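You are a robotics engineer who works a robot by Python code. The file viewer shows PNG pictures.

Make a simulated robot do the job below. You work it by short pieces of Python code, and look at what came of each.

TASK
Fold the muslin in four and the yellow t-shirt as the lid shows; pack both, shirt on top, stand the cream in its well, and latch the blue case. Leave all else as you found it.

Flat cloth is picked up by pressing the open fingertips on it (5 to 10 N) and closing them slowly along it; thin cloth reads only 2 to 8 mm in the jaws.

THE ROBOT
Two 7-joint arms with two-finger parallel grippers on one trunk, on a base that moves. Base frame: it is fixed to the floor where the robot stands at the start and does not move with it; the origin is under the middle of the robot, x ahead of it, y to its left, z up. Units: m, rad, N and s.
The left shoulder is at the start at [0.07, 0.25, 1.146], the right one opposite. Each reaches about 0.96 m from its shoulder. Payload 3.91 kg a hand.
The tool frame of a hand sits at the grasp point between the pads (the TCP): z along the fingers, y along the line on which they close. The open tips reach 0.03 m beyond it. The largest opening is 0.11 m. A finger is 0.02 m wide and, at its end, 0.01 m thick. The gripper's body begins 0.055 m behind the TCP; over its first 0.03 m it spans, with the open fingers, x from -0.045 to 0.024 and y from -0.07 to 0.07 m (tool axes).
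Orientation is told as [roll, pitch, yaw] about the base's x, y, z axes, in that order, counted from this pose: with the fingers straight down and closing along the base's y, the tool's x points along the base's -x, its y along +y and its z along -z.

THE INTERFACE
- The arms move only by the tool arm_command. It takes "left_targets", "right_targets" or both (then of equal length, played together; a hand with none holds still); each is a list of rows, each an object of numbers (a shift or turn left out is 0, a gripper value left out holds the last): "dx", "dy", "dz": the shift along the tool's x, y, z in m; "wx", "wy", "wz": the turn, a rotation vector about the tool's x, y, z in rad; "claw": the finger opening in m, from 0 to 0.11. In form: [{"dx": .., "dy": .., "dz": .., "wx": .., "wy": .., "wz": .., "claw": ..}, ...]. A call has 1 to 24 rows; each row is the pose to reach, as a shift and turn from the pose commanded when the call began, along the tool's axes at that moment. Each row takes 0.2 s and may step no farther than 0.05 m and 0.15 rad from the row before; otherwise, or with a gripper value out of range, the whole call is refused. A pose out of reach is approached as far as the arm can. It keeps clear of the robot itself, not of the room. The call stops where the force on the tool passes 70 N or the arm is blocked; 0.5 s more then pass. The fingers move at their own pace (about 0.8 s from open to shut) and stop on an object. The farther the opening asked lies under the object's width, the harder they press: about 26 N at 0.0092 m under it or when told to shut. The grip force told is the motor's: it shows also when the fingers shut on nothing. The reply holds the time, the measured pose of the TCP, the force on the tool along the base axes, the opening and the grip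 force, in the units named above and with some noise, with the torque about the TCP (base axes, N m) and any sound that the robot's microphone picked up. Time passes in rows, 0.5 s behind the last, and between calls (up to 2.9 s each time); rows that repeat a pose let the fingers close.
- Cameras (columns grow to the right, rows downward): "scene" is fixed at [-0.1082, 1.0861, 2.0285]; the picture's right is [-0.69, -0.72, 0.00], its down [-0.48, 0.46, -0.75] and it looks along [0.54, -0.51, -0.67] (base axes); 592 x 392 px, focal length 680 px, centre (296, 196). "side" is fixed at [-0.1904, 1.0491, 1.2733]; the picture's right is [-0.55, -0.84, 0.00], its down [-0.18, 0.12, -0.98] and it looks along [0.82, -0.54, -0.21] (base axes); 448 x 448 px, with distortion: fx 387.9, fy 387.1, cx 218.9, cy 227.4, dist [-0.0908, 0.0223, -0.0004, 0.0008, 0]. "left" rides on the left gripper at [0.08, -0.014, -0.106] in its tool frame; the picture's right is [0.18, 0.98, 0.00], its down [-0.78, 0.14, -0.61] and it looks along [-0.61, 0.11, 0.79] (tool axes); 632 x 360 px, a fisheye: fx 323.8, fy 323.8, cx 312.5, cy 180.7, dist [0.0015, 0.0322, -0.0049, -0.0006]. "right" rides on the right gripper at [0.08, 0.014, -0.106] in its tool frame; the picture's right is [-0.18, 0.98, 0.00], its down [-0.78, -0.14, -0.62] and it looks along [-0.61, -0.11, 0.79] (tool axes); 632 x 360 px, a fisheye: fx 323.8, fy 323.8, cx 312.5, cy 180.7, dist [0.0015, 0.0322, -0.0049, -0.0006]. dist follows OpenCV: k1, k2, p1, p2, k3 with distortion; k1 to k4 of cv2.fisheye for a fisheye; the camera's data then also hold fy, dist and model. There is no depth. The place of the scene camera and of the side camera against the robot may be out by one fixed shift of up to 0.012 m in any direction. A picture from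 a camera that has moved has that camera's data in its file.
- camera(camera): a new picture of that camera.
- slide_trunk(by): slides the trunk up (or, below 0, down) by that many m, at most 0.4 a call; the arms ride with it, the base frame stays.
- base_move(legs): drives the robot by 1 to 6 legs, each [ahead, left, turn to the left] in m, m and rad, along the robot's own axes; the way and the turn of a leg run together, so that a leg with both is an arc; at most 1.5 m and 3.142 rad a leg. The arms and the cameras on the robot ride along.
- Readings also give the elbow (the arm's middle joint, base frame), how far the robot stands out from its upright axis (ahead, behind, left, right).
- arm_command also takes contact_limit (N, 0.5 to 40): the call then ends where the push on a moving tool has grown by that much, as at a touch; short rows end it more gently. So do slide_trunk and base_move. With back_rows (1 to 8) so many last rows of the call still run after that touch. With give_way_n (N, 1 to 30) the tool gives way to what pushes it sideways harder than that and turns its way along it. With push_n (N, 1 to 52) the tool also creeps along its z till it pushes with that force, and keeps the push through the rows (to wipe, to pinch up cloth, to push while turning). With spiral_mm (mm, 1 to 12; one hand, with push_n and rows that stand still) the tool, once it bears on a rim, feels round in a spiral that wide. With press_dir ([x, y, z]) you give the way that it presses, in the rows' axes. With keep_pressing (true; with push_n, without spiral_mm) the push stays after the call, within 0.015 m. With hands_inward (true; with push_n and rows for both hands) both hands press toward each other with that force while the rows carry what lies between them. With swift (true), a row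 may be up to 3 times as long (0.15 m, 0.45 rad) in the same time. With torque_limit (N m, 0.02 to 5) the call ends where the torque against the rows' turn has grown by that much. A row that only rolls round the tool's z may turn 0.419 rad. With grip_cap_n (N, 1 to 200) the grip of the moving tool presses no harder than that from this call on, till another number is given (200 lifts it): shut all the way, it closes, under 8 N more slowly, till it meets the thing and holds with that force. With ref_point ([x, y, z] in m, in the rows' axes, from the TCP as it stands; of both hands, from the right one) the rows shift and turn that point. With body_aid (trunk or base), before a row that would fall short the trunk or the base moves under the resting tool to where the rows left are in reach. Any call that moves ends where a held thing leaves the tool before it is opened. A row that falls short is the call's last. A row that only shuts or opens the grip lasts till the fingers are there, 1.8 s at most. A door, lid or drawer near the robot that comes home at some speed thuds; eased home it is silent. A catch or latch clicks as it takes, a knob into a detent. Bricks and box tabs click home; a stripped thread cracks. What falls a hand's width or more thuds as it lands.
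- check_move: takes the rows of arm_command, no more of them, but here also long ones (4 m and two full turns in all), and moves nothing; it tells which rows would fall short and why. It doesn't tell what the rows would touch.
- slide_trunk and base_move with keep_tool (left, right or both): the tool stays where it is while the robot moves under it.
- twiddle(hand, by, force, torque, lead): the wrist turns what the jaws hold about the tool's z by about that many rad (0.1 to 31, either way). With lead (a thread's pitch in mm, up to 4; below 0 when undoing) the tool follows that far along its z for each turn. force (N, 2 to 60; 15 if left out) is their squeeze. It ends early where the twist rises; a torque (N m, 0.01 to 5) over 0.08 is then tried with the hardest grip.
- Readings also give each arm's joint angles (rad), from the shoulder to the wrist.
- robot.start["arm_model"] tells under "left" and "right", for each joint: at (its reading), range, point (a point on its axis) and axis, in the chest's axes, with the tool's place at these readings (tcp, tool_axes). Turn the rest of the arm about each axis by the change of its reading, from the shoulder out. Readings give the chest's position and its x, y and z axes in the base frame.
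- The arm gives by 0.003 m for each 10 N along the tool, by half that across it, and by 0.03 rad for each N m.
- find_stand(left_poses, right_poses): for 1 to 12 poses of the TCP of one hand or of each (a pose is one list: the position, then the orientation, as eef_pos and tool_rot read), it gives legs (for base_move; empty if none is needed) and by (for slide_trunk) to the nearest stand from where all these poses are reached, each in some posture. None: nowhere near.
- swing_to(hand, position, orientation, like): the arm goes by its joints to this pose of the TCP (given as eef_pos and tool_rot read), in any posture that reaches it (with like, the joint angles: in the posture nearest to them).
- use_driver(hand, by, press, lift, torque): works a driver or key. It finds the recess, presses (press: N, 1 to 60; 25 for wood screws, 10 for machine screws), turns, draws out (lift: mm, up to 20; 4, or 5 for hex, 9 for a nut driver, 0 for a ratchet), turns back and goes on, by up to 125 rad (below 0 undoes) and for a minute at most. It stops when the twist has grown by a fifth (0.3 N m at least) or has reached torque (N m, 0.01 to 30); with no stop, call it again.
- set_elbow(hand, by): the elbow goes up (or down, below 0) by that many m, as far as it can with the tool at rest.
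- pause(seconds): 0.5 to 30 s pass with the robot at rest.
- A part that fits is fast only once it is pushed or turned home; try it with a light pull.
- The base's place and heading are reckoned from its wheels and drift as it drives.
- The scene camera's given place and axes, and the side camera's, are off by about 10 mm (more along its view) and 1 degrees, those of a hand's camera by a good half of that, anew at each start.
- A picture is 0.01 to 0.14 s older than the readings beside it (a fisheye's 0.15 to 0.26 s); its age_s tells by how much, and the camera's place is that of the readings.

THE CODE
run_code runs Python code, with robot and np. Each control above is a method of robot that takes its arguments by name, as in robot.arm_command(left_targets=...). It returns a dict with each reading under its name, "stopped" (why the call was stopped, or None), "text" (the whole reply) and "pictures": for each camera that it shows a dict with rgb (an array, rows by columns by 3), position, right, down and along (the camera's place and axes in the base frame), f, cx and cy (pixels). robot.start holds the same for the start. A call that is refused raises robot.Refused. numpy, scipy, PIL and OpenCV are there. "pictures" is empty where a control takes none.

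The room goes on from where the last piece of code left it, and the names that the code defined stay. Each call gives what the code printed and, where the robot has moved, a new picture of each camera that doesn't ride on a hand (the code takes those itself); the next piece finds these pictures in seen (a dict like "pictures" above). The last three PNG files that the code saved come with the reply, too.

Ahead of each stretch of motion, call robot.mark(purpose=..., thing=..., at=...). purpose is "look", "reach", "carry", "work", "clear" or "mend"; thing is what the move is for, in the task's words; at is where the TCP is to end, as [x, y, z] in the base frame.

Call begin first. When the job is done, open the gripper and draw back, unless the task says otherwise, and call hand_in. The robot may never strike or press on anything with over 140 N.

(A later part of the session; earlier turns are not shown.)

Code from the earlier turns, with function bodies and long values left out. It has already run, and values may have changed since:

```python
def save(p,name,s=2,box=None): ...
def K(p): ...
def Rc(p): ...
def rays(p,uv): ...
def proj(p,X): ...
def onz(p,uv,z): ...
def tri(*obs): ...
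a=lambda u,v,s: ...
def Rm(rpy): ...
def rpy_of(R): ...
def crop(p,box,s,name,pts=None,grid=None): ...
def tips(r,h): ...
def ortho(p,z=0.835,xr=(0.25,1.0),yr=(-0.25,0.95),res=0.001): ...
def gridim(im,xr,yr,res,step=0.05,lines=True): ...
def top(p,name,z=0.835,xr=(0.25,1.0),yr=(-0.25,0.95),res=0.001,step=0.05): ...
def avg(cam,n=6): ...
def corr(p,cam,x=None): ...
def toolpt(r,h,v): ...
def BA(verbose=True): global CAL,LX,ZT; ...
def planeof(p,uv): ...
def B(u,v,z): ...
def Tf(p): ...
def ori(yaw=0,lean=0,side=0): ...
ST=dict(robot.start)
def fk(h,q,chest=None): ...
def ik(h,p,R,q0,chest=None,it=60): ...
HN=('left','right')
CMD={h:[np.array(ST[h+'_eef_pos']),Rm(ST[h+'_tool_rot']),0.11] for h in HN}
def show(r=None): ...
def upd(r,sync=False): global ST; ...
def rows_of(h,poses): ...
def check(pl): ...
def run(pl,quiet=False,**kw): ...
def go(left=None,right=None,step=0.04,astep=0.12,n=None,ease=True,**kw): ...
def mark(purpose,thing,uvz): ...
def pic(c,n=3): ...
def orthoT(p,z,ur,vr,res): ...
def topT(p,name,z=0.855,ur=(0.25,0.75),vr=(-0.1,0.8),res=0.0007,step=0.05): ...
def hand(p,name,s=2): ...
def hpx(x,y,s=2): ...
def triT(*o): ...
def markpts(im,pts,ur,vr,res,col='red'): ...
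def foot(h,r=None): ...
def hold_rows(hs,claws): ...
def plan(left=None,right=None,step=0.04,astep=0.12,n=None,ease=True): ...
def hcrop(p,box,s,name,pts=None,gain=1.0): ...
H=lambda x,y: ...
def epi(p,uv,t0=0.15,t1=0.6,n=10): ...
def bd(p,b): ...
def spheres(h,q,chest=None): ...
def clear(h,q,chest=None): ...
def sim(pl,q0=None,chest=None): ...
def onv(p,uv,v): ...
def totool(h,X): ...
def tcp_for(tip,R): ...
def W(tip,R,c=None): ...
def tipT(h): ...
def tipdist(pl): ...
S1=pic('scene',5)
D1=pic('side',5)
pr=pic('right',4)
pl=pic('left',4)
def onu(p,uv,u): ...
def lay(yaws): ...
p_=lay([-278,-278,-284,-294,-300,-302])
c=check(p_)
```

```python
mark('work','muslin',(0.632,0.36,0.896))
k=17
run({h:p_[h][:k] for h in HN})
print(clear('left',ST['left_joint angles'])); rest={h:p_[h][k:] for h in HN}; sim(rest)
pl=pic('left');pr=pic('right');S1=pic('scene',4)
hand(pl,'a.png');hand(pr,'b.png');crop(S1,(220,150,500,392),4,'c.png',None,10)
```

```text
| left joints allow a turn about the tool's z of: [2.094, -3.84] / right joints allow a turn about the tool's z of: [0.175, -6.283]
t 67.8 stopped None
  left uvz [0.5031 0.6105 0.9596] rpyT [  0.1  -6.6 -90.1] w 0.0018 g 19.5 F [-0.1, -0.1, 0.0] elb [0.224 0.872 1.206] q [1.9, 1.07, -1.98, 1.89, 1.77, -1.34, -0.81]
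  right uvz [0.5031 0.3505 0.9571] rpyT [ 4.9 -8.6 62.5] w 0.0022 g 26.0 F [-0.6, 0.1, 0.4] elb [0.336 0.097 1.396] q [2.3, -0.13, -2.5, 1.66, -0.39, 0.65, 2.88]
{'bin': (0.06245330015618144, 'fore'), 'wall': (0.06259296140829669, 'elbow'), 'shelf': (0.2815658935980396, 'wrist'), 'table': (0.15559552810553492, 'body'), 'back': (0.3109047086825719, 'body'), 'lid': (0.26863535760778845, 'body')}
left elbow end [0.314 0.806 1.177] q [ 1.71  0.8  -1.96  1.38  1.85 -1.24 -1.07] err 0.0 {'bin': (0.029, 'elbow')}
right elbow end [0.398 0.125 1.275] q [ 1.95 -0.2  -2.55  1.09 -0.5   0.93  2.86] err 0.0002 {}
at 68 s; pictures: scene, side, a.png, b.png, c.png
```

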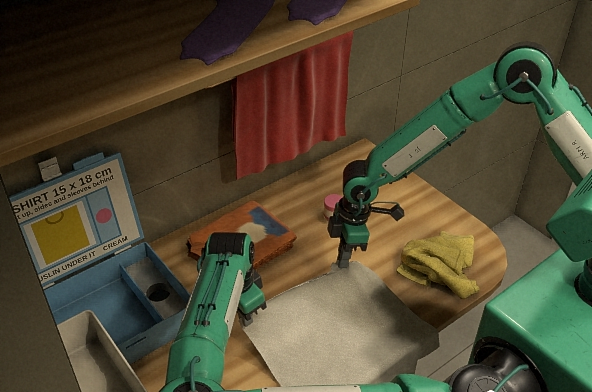

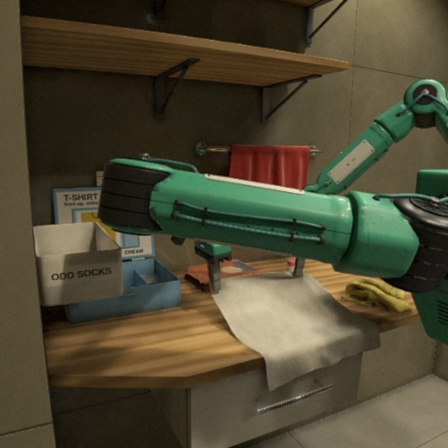

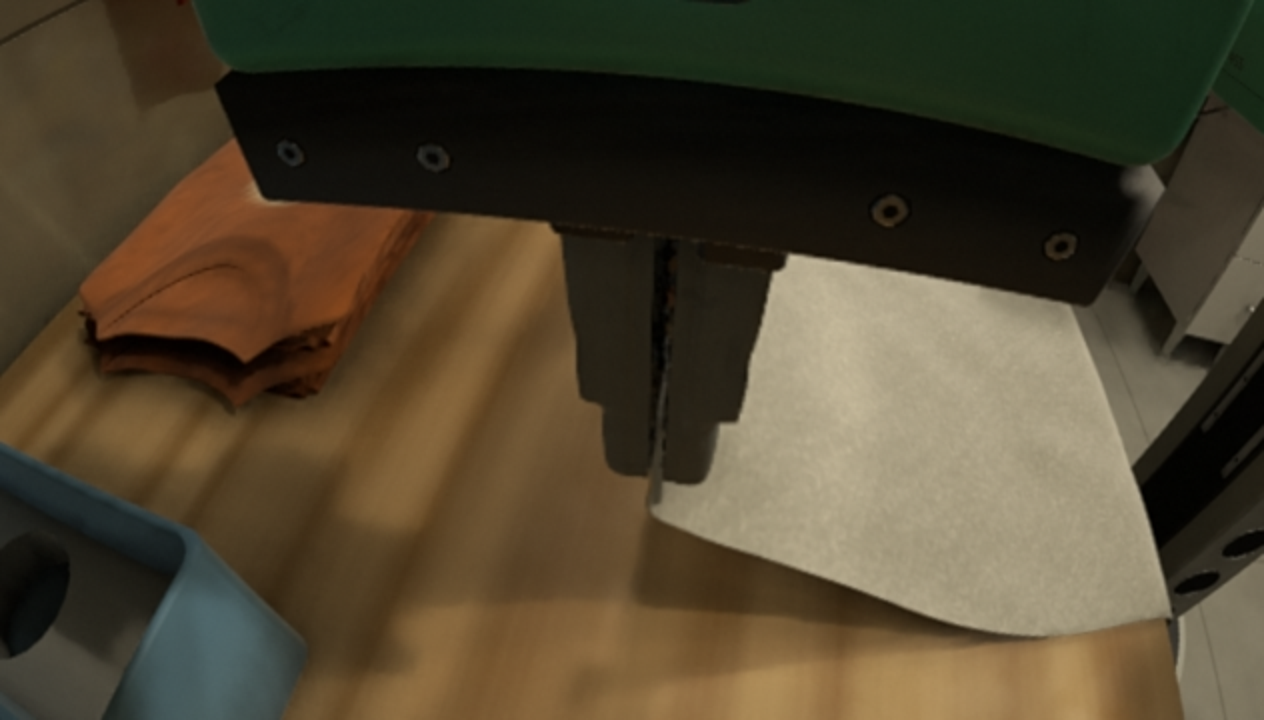

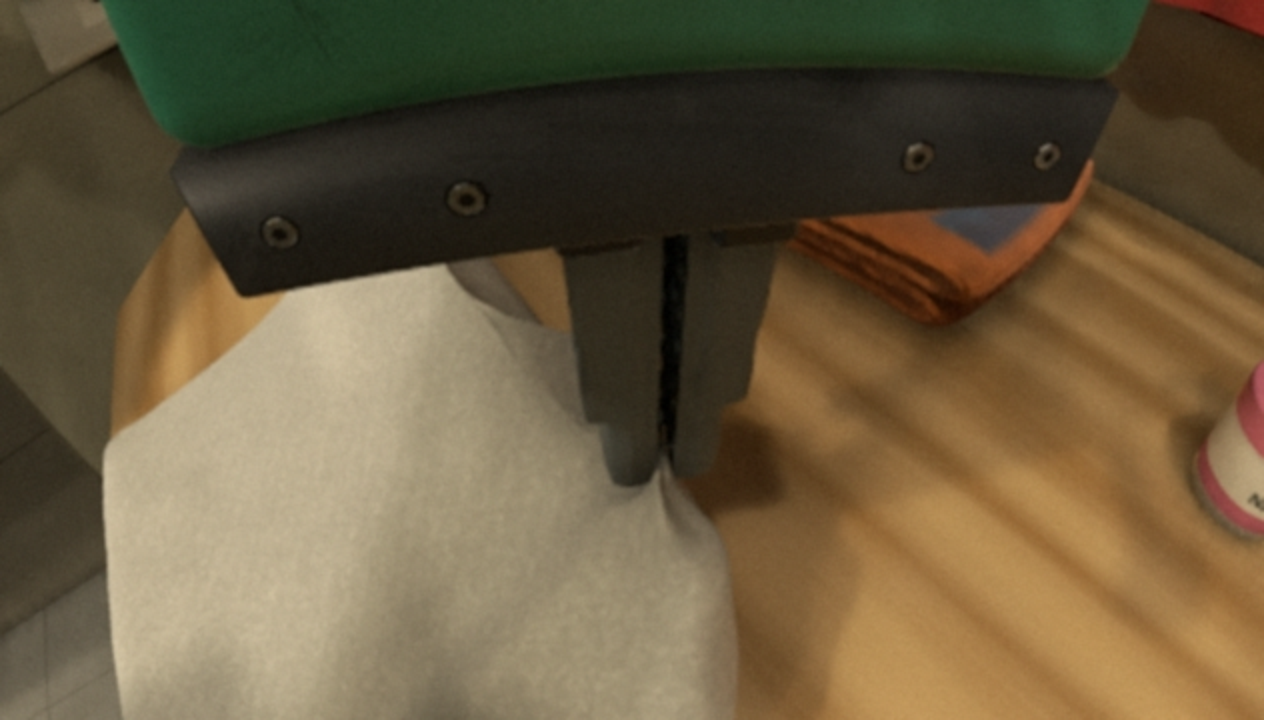

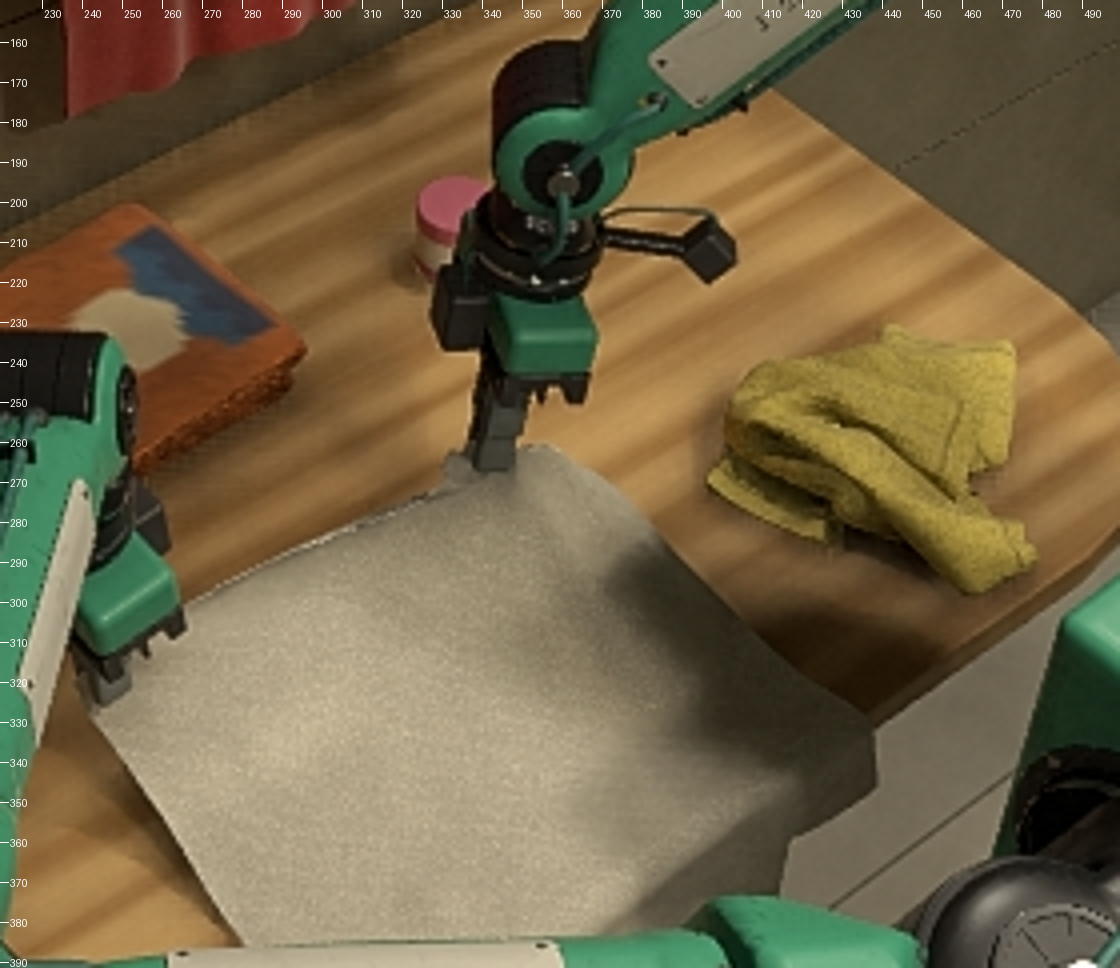

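```python
run(rest)
print(clear('left',ST['left_joint angles']))
pl=pic('left');pr=pic('right');S1=pic('scene',4);D1=pic('side',4)
hand(pl,'a.png');hand(pr,'b.png');topT(S1,'c.png',0.854,(0.25,0.75),(0.1,0.75),0.0006)
```

```text
| left joints allow a turn about the tool's z of: [1.92, -4.189] / right joints allow a turn about the tool's z of: [0.175, -6.109]
t 70.4 stopped None
  left uvz [0.632  0.6141 0.8962] rpyT [  0.1  -7.8 -90.2] w 0.0018 g 19.4 F [-0.3, -0.2, 0.0] elb [0.312 0.807 1.182] q [1.72, 0.8, -1.97, 1.4, 1.85, -1.23, -1.06]
  right uvz [0.6306 0.3573 0.8937] rpyT [ 3.  -4.3 58. ] w 0.0022 g 26.1 F [-0.2, 0.8, 1.4] elb [0.402 0.111 1.273] q [1.94, -0.17, -2.49, 1.12, -0.59, 0.93, 2.91]
{'bin': (0.03207464839950035, 'elbow'), 'wall': (0.12740243304014648, 'elbow'), 'shelf': (0.29224879830948763, 'elbow'), 'table': (0.09306481556297644, 'body'), 'back': (0.181965397373029, 'body'), 'lid': (0.1406836618115765, 'body')}
at 70 s; pictures: scene, side, a.png, b.png, c.png
```

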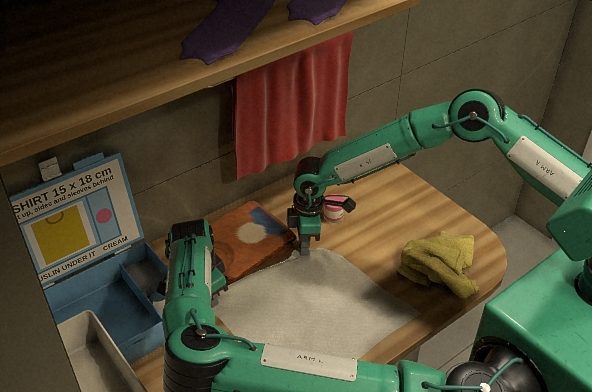

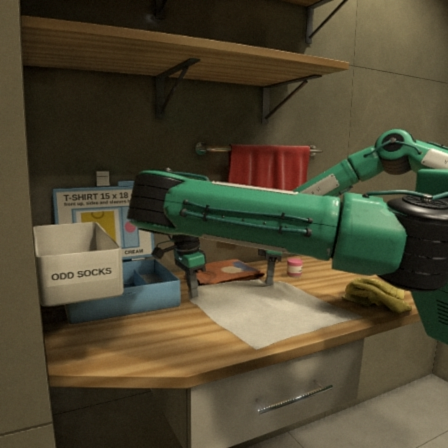

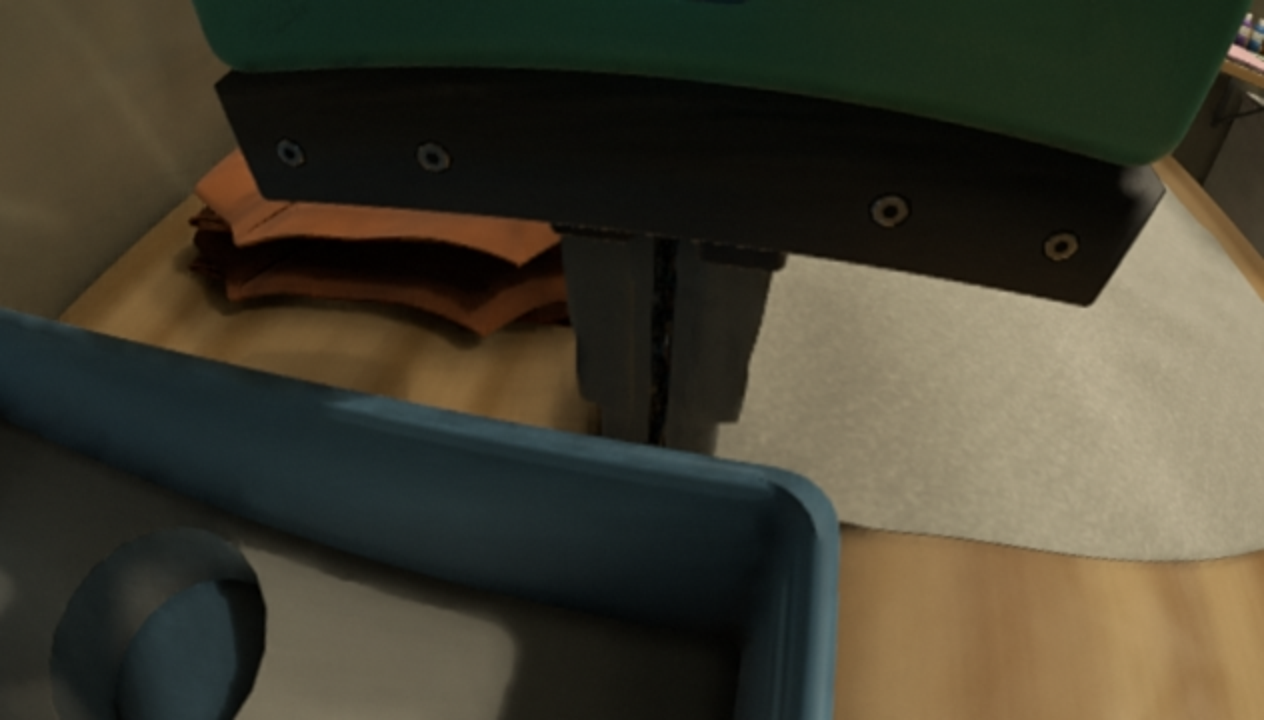

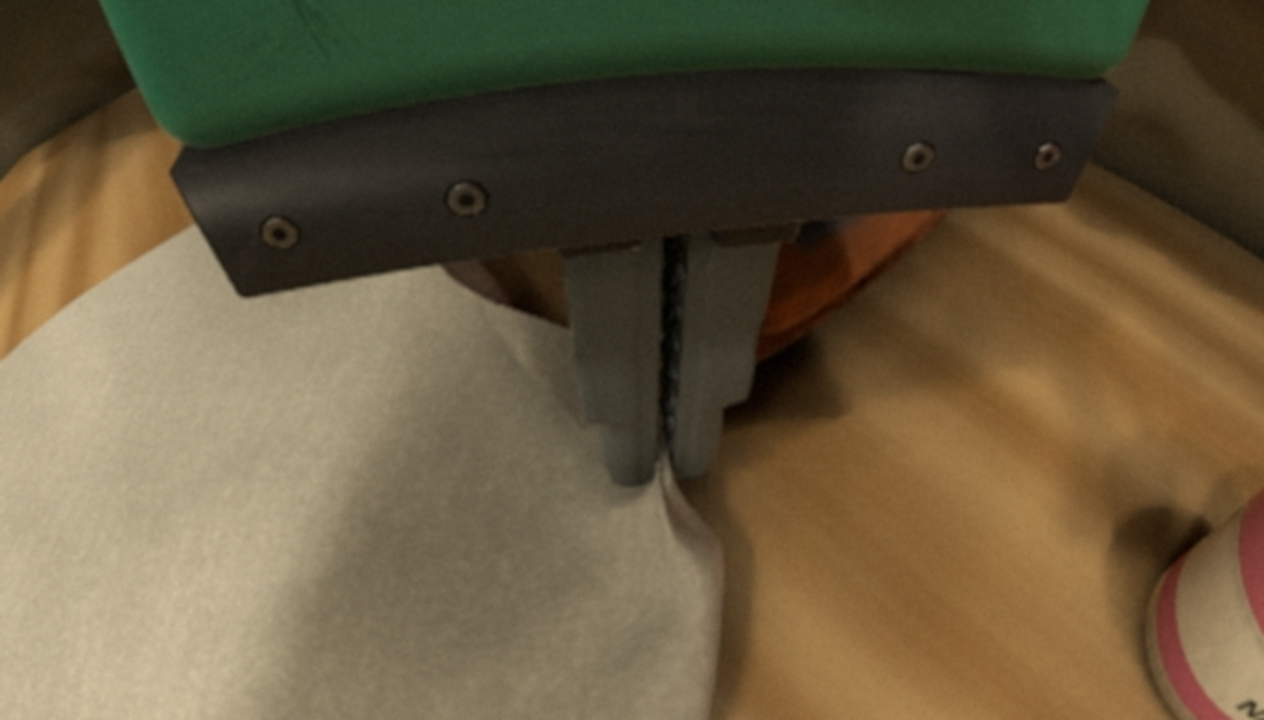

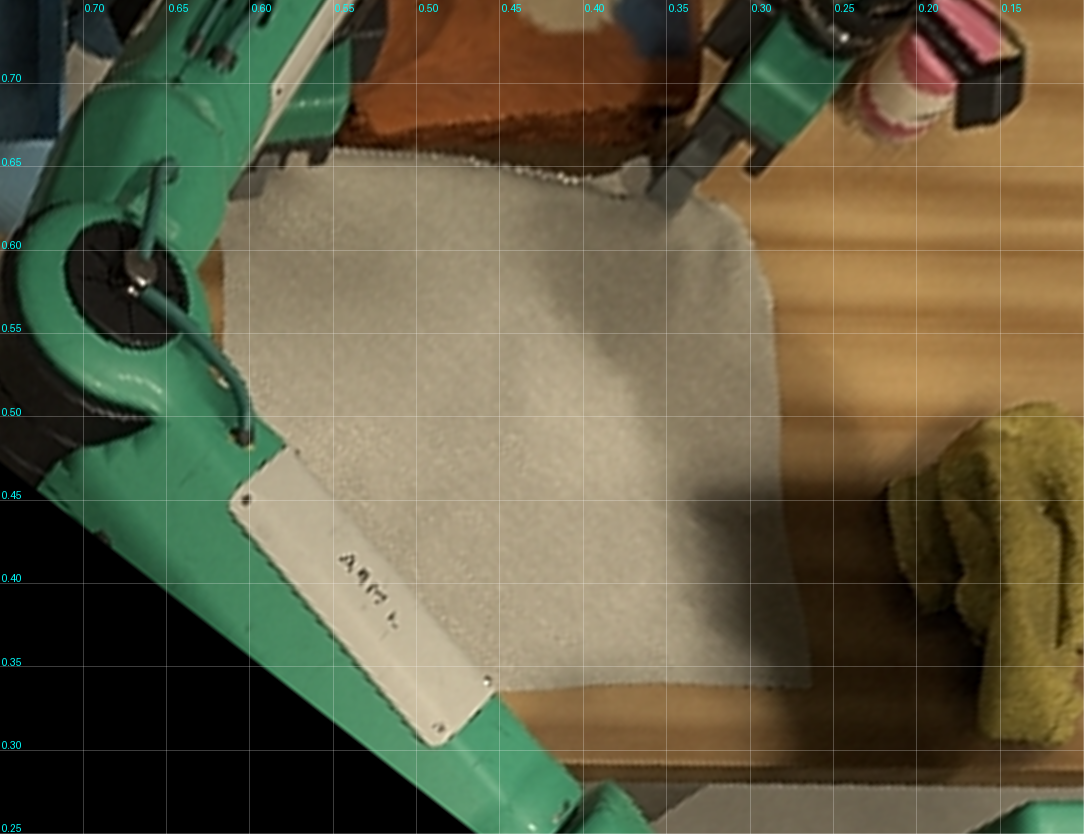

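```python
mark('clear','muslin',(0.615,0.32,0.96))
p_=plan(right=[W((0.629,0.359,0.868),ori(-302,0,5),0.026),W((0.622,0.35,0.905),ori(-295,0,4),0.04),W((0.615,0.32,0.93),ori(-180,0,0),0.045)],step=0.02,astep=0.135)
p_['right']=[(CMD['right'][0],CMD['right'][1],0.026)]*2+[(p,R,max(c,0.026)) for p,R,c in p_['right']]
print(len(p_['right']));sim(p_); run(p_)
pr=pic('right');S1=pic('scene',4)
hand(pr,'a.png');topT(pr,'b.png',0.854,(0.28,0.72),(0.2,0.68),0.0005);topT(S1,'c.png',0.854,(0.25,0.75),(0.1,0.75),0.0006)
```

```text
24
right elbow end [0.41  0.038 1.276] q [ 1.93  0.03 -2.16  1.23 -1.    1.2   0.99] err 0.0002 {}
  | right joints allow a turn about the tool's z of: [2.269, -4.014]
t 76.0 stopped None
  left uvz [0.6328 0.6142 0.896 ] rpyT [  0.1  -7.8 -90.2] w 0.0018 g 19.3 F [-0.1, 0.0, 0.1] elb [0.312 0.807 1.182] q [1.72, 0.81, -1.97, 1.4, 1.85, -1.23, -1.06]
  right uvz [0.6161 0.3201 0.9567] rpyT [   0.2   -0.4 -179.7] w 0.0446 g 0.1 F [0.0, 0.0, 0.1] elb [0.416 0.022 1.254] q [1.87, 0.07, -2.05, 1.25, -1.12, 1.26, 1.03]
at 76 s; pictures: scene, side, a.png, b.png, c.png
```

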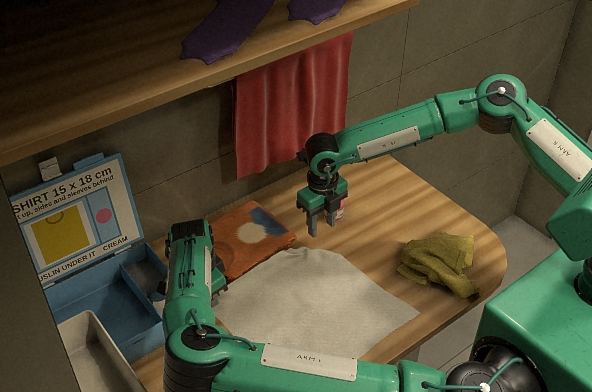

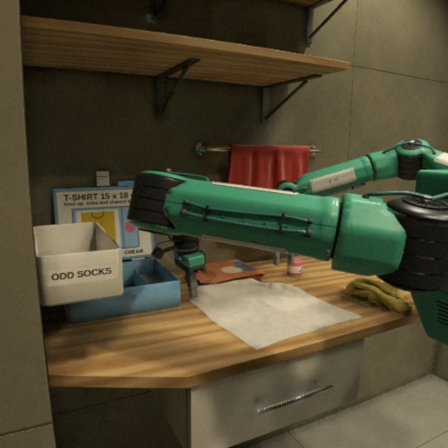

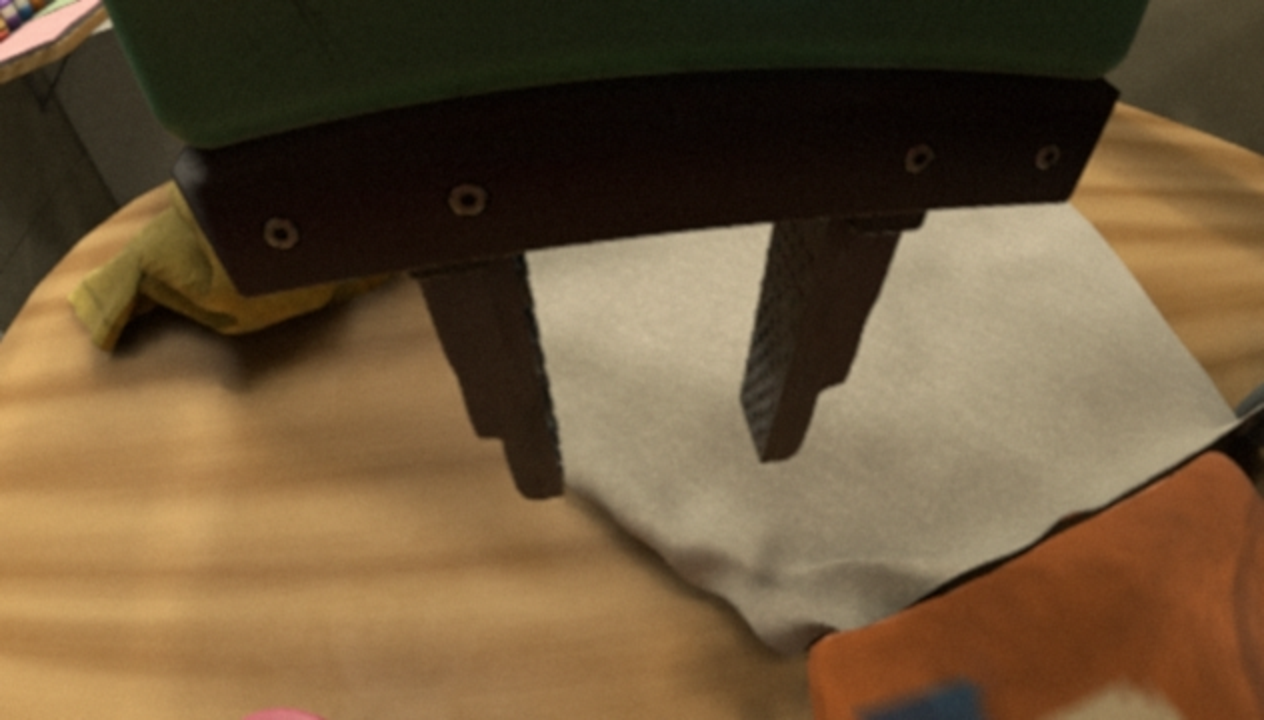

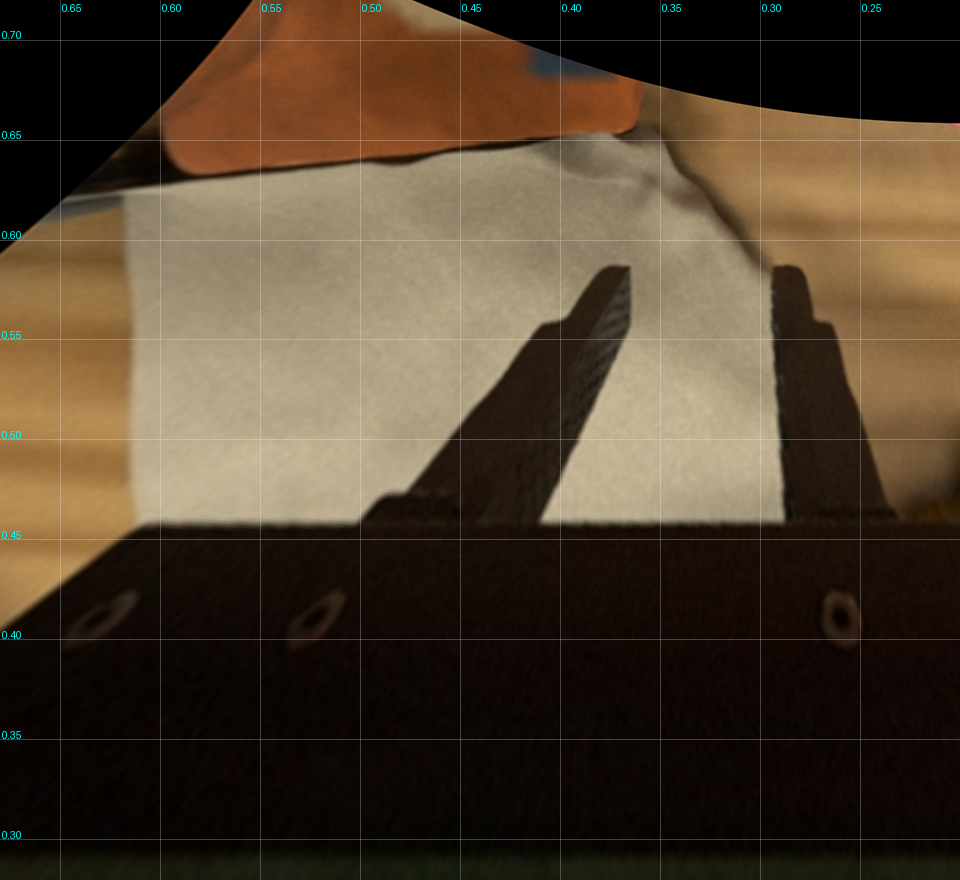

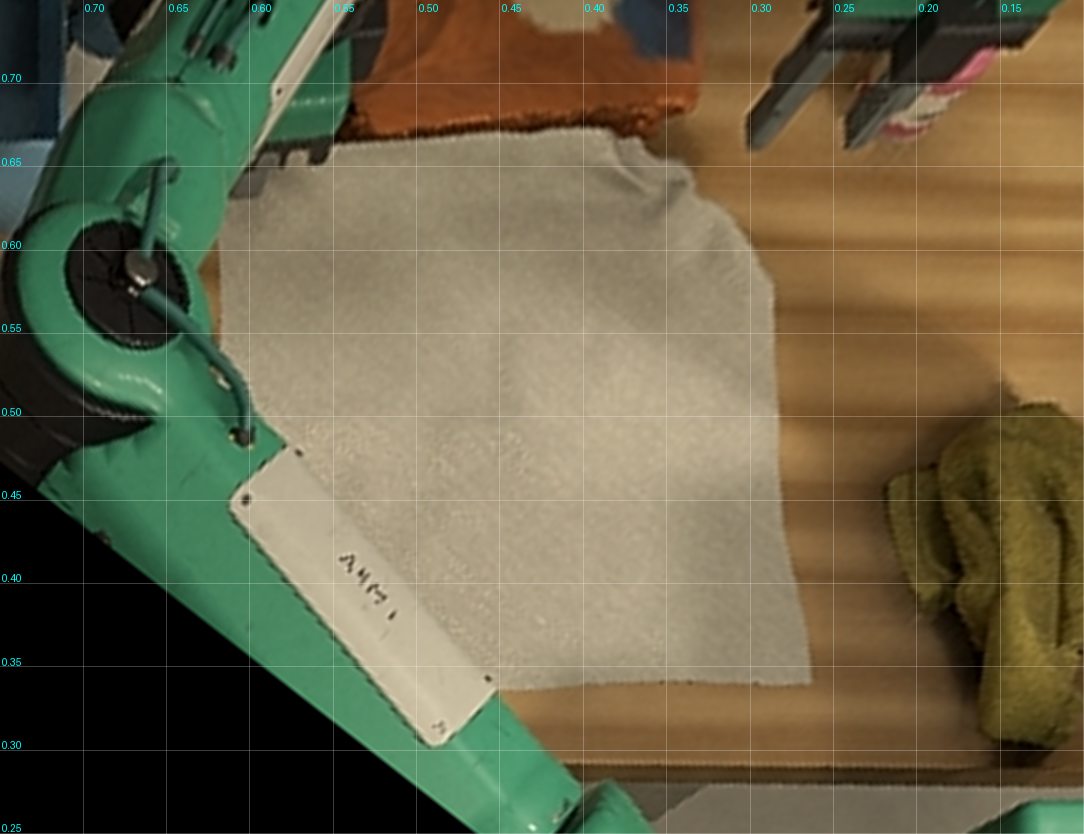

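```python
def pinch(hs,w0,push=7,dw=0.007):
    cl=[w0]+list(np.arange(w0-dw,0.012,-dw))+[0,0,0,0]
    return run(hold_rows(hs,cl),push_n=push)
mark('mend','muslin',(0.637,0.415,0.885))
go(right=[W((0.632,0.40,0.895),ori(-180),0.046),W((0.637,0.415,0.86),ori(-180),0.046)],step=0.025,quiet=True)
pinch(['right'],0.046)
pr=pic('right');hand(pr,'a.png')
```

```text
| right joints allow a turn about the tool's z of: [2.094, -4.014]
  | right joints allow a turn about the tool's z of: [2.094, -3.84]
t 80.8 stopped None
  left uvz [0.6324 0.614  0.8963] rpyT [  0.1  -7.8 -90.2] w 0.0018 g 19.5 F [-0.3, -0.1, -0.1] elb [0.312 0.807 1.182] q [1.72, 0.8, -1.97, 1.4, 1.85, -1.23, -1.06]
  right uvz [0.6363 0.4148 0.8829] rpyT [   0.1   -0.2 -179.6] w 0.0016 g 15.1 F [-1.6, 0.8, 9.0] elb [0.417 0.129 1.178] q [1.68, -0.2, -2.06, 0.86, -1.14, 1.27, 0.97]
at 81 s; pictures: scene, side, a.png
```

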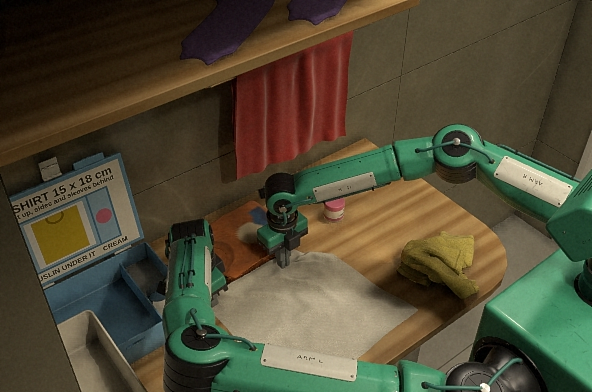

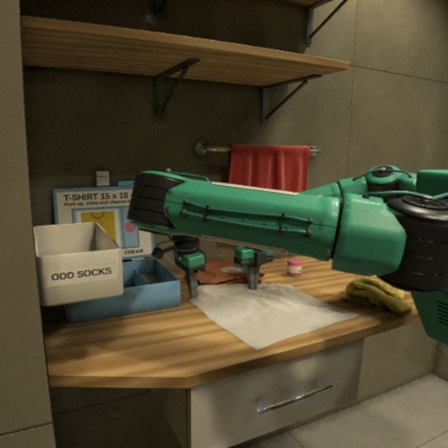

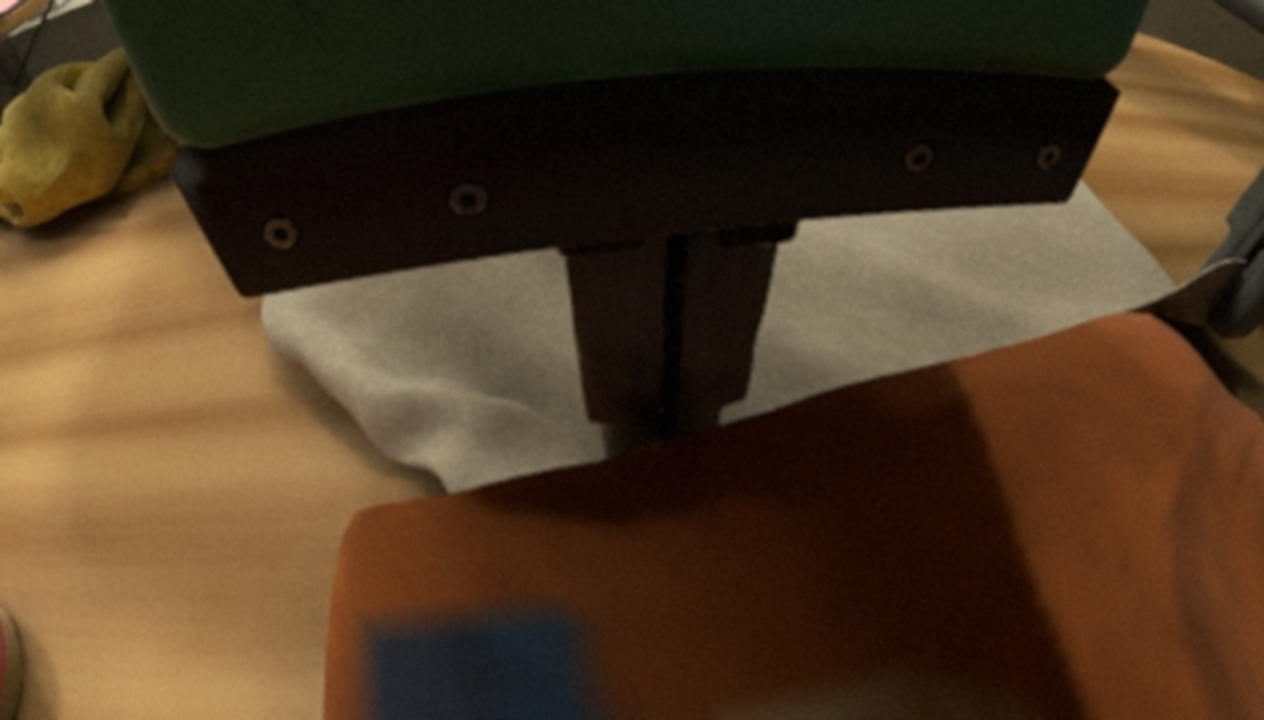

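```python
mark('mend','muslin',(0.59,0.40,0.99))
p_=plan(right=[W((0.618,0.417,0.875),ori(-180),0),W((0.59,0.41,0.96),ori(-180),0)],
        left=[W((0.615,0.607,0.885),ori(-90,0,-6),0),W((0.59,0.60,0.965),ori(-90,0,-4),0)],step=0.022)
sim(p_);run(p_)
pr=pic('right');S1=pic('scene',4);D1=pic('side',4)
hand(pr,'a.png');crop(S1,(230,200,430,380),5,'b.png',None,10);crop(D1,(170,220,380,360),5,'c.png',None,10)
```

```text
left elbow end [0.286 0.823 1.228] q [ 1.91  0.86 -1.96  1.58  1.85 -1.4  -0.93] err 0.0002 {'bin': (0.035, 'elbow')}
right elbow end [0.41  0.095 1.257] q [ 1.88 -0.11 -1.98  1.1  -1.09  1.34  1.1 ] err 0.0002 {}
  | left joints allow a turn about the tool's z of: [2.094, -4.014] / right joints allow a turn about the tool's z of: [2.094, -4.189]
t 83.2 stopped None
  left uvz [0.5888 0.602  0.9956] rpyT [ -0.2  -4.3 -89.7] w 0.0018 g 19.2 F [0.0, 0.1, 0.0] elb [0.282 0.825 1.228] q [1.91, 0.87, -1.95, 1.6, 1.84, -1.41, -0.91]
  right uvz [0.59   0.4094 0.9866] rpyT [  0.1  -0.3 180. ] w 0.0016 g 14.5 F [0.2, 0.2, 0.1] elb [0.411 0.091 1.258] q [1.88, -0.1, -1.98, 1.13, -1.09, 1.33, 1.12]
at 83 s; pictures: scene, side, a.png, b.png, c.png
```

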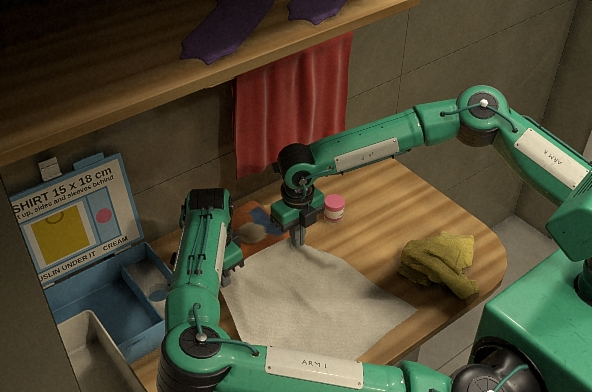

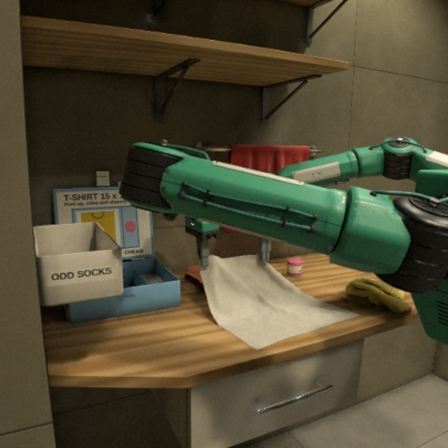

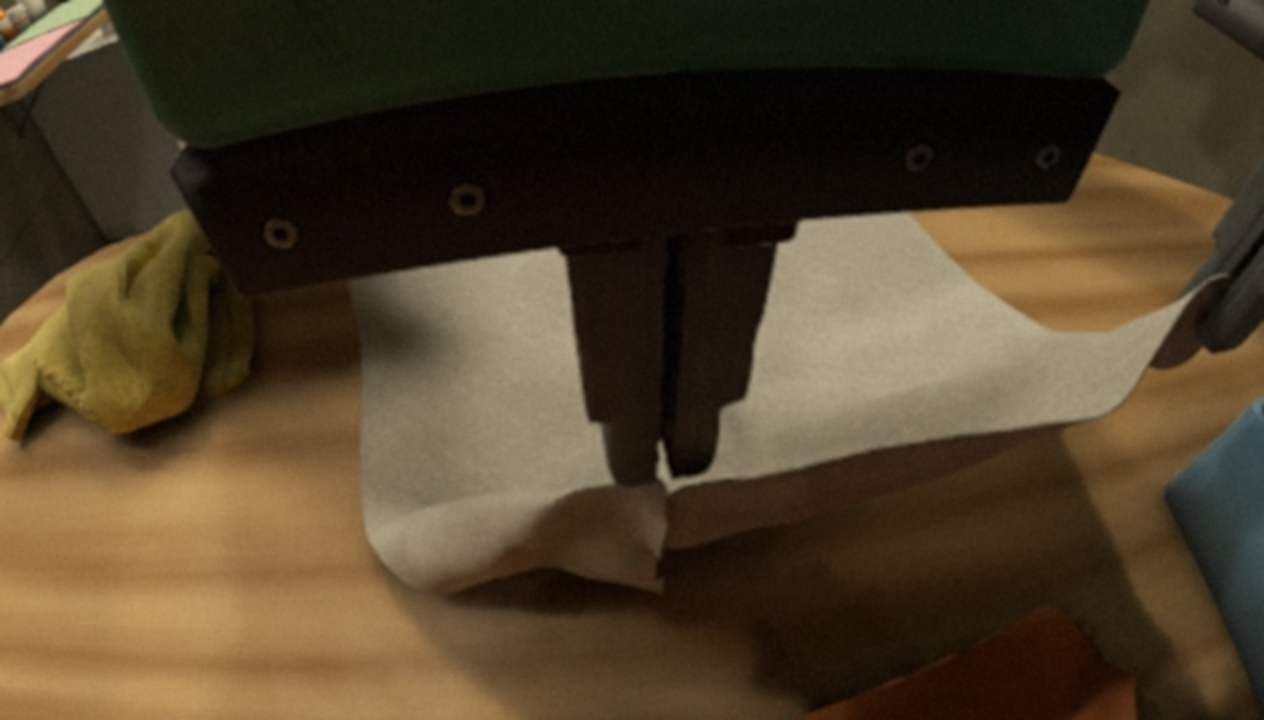

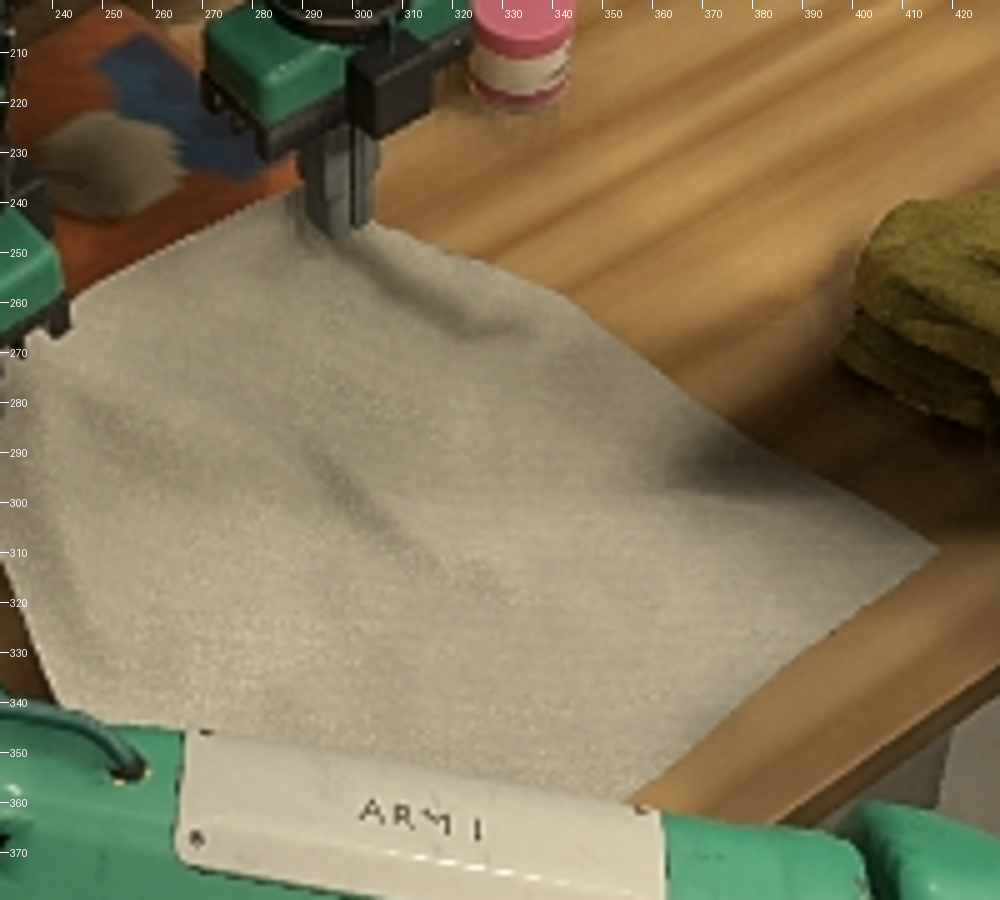

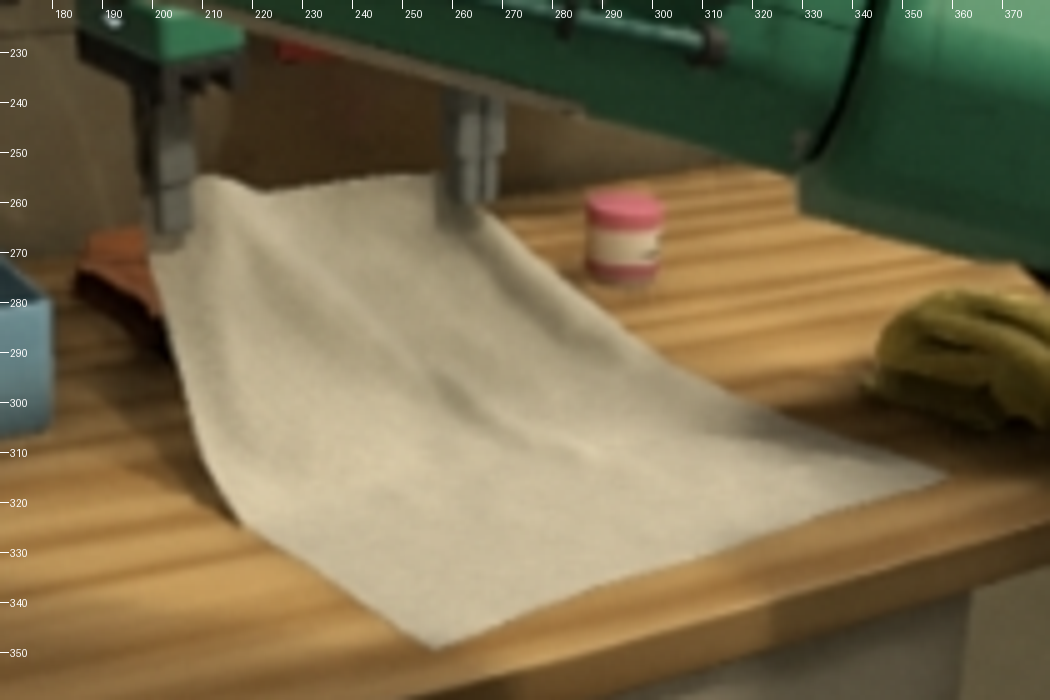

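```python
pl=pic('left',4);pr=pic('right',4)
E=epi(pr,hpx(660,591),0.17,0.26,4);print(Tf(E))
hcrop(pl,(160,100,480,330),4,'a.png',E,gain=1.2); hcrop(pr,(160,200,420,330),5,'b.png',None,gain=1.5)
```

```text
[[0.6145 0.4066 0.9261]
 [0.6058 0.409  0.8975]
 [0.5971 0.4115 0.8689]
 [0.5883 0.4139 0.8403]]
at 83 s; pictures: a.png, b.png
```

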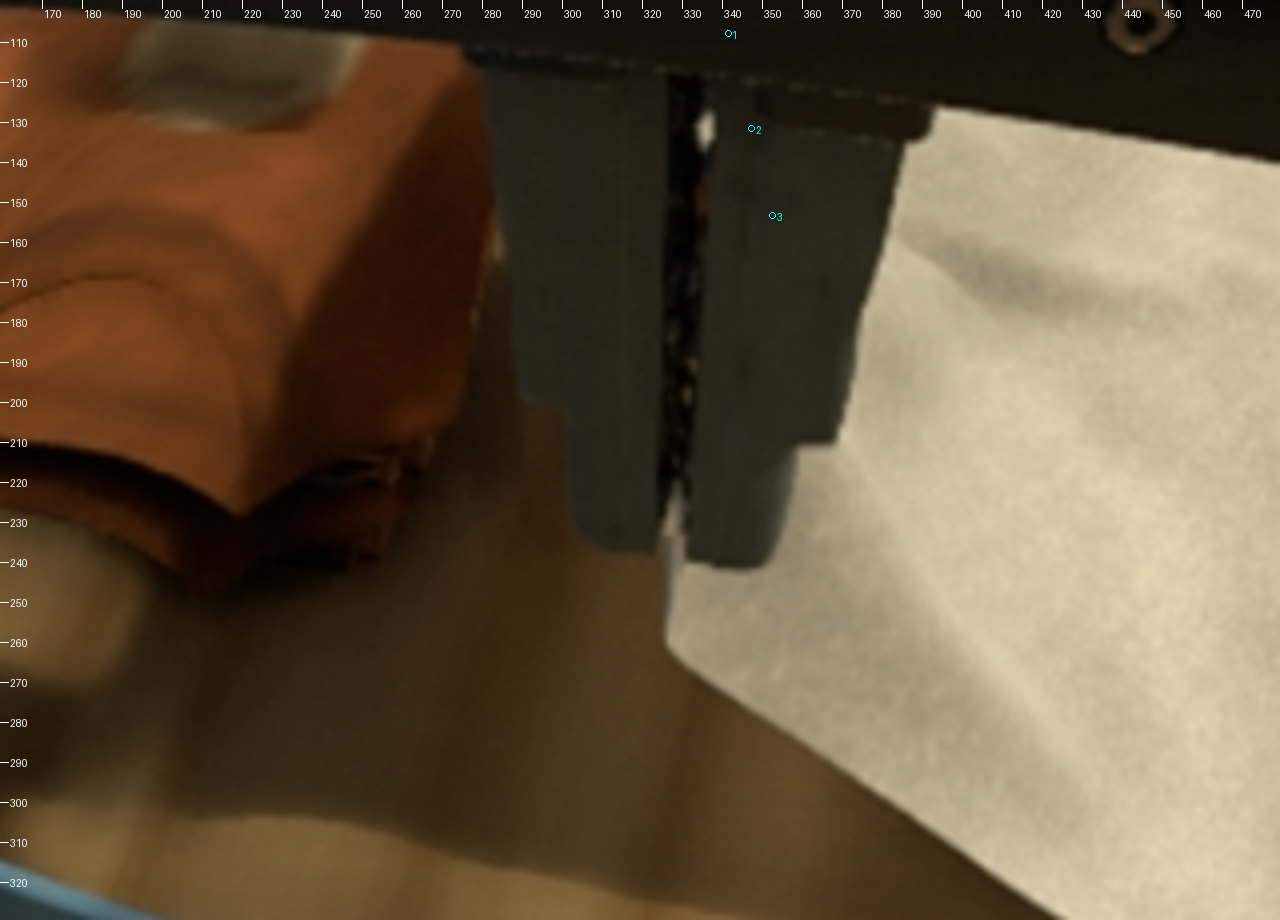

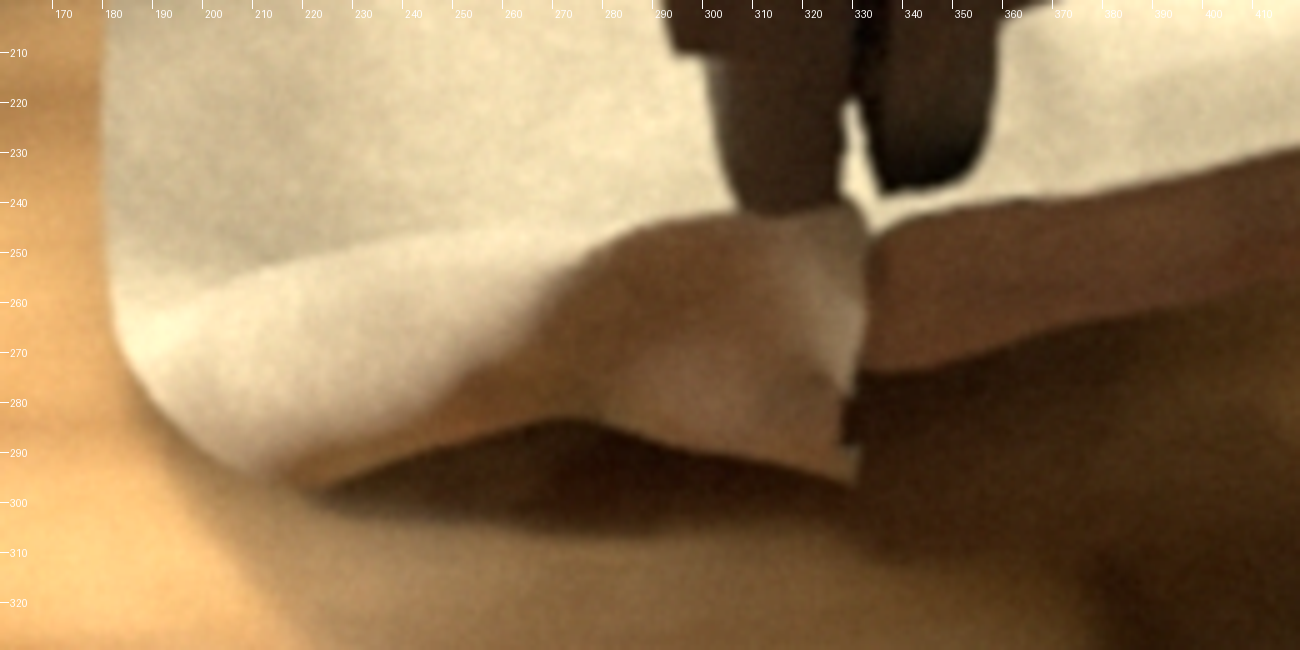

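```python
mark('mend','muslin',(0.52,0.465,0.896))
p_=plan(right=[W((0.592,0.402,0.942),ori(-180),0),W((0.565,0.428,0.905),ori(-180),0),W((0.52,0.465,0.866),ori(-180),0)],
        left=[W((0.592,0.592,0.95),ori(-90,0,-4),0),W((0.578,0.61,0.92),ori(-90,0,-6),0),W((0.555,0.635,0.89),ori(-90,0,-8),0)],step=0.02)
sim(p_);run(p_)
pr=pic('right');S1=pic('scene',4);D1=pic('side',4)
hand(pr,'a.png');crop(S1,(230,200,430,380),5,'b.png',None,10);topT(pr,'c.png',0.855,(0.35,0.7),(0.22,0.62),0.0004)
```

```text
left elbow end [0.25  0.859 1.189] q [ 1.8   1.   -1.99  1.67  1.79 -1.26 -0.98] err 0.0002 {'bin': (0.04, 'fore')}
right elbow end [0.411 0.137 1.219] q [ 1.79 -0.21 -2.04  1.21 -1.16  1.18  1.3 ] err 0.0002 {}
  | left joints allow a turn about the tool's z of: [1.92, -4.014] / right joints allow a turn about the tool's z of: [1.745, -4.363]
t 85.4 stopped None
  left uvz [0.5537 0.6389 0.9205] rpyT [ -0.3  -8.1 -89.7] w 0.0018 g 18.9 F [-0.1, -0.1, 0.3] elb [0.246 0.86  1.191] q [1.8, 1.01, -1.98, 1.69, 1.79, -1.27, -0.97]
  right uvz [0.5198 0.4651 0.8931] rpyT [  0.   -0.3 180. ] w 0.0016 g 14.1 F [0.0, 0.2, 0.1] elb [0.411 0.134 1.219] q [1.78, -0.21, -2.04, 1.22, -1.18, 1.18, 1.32]
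at 85 s; pictures: scene, side, a.png, b.png, c.png
```

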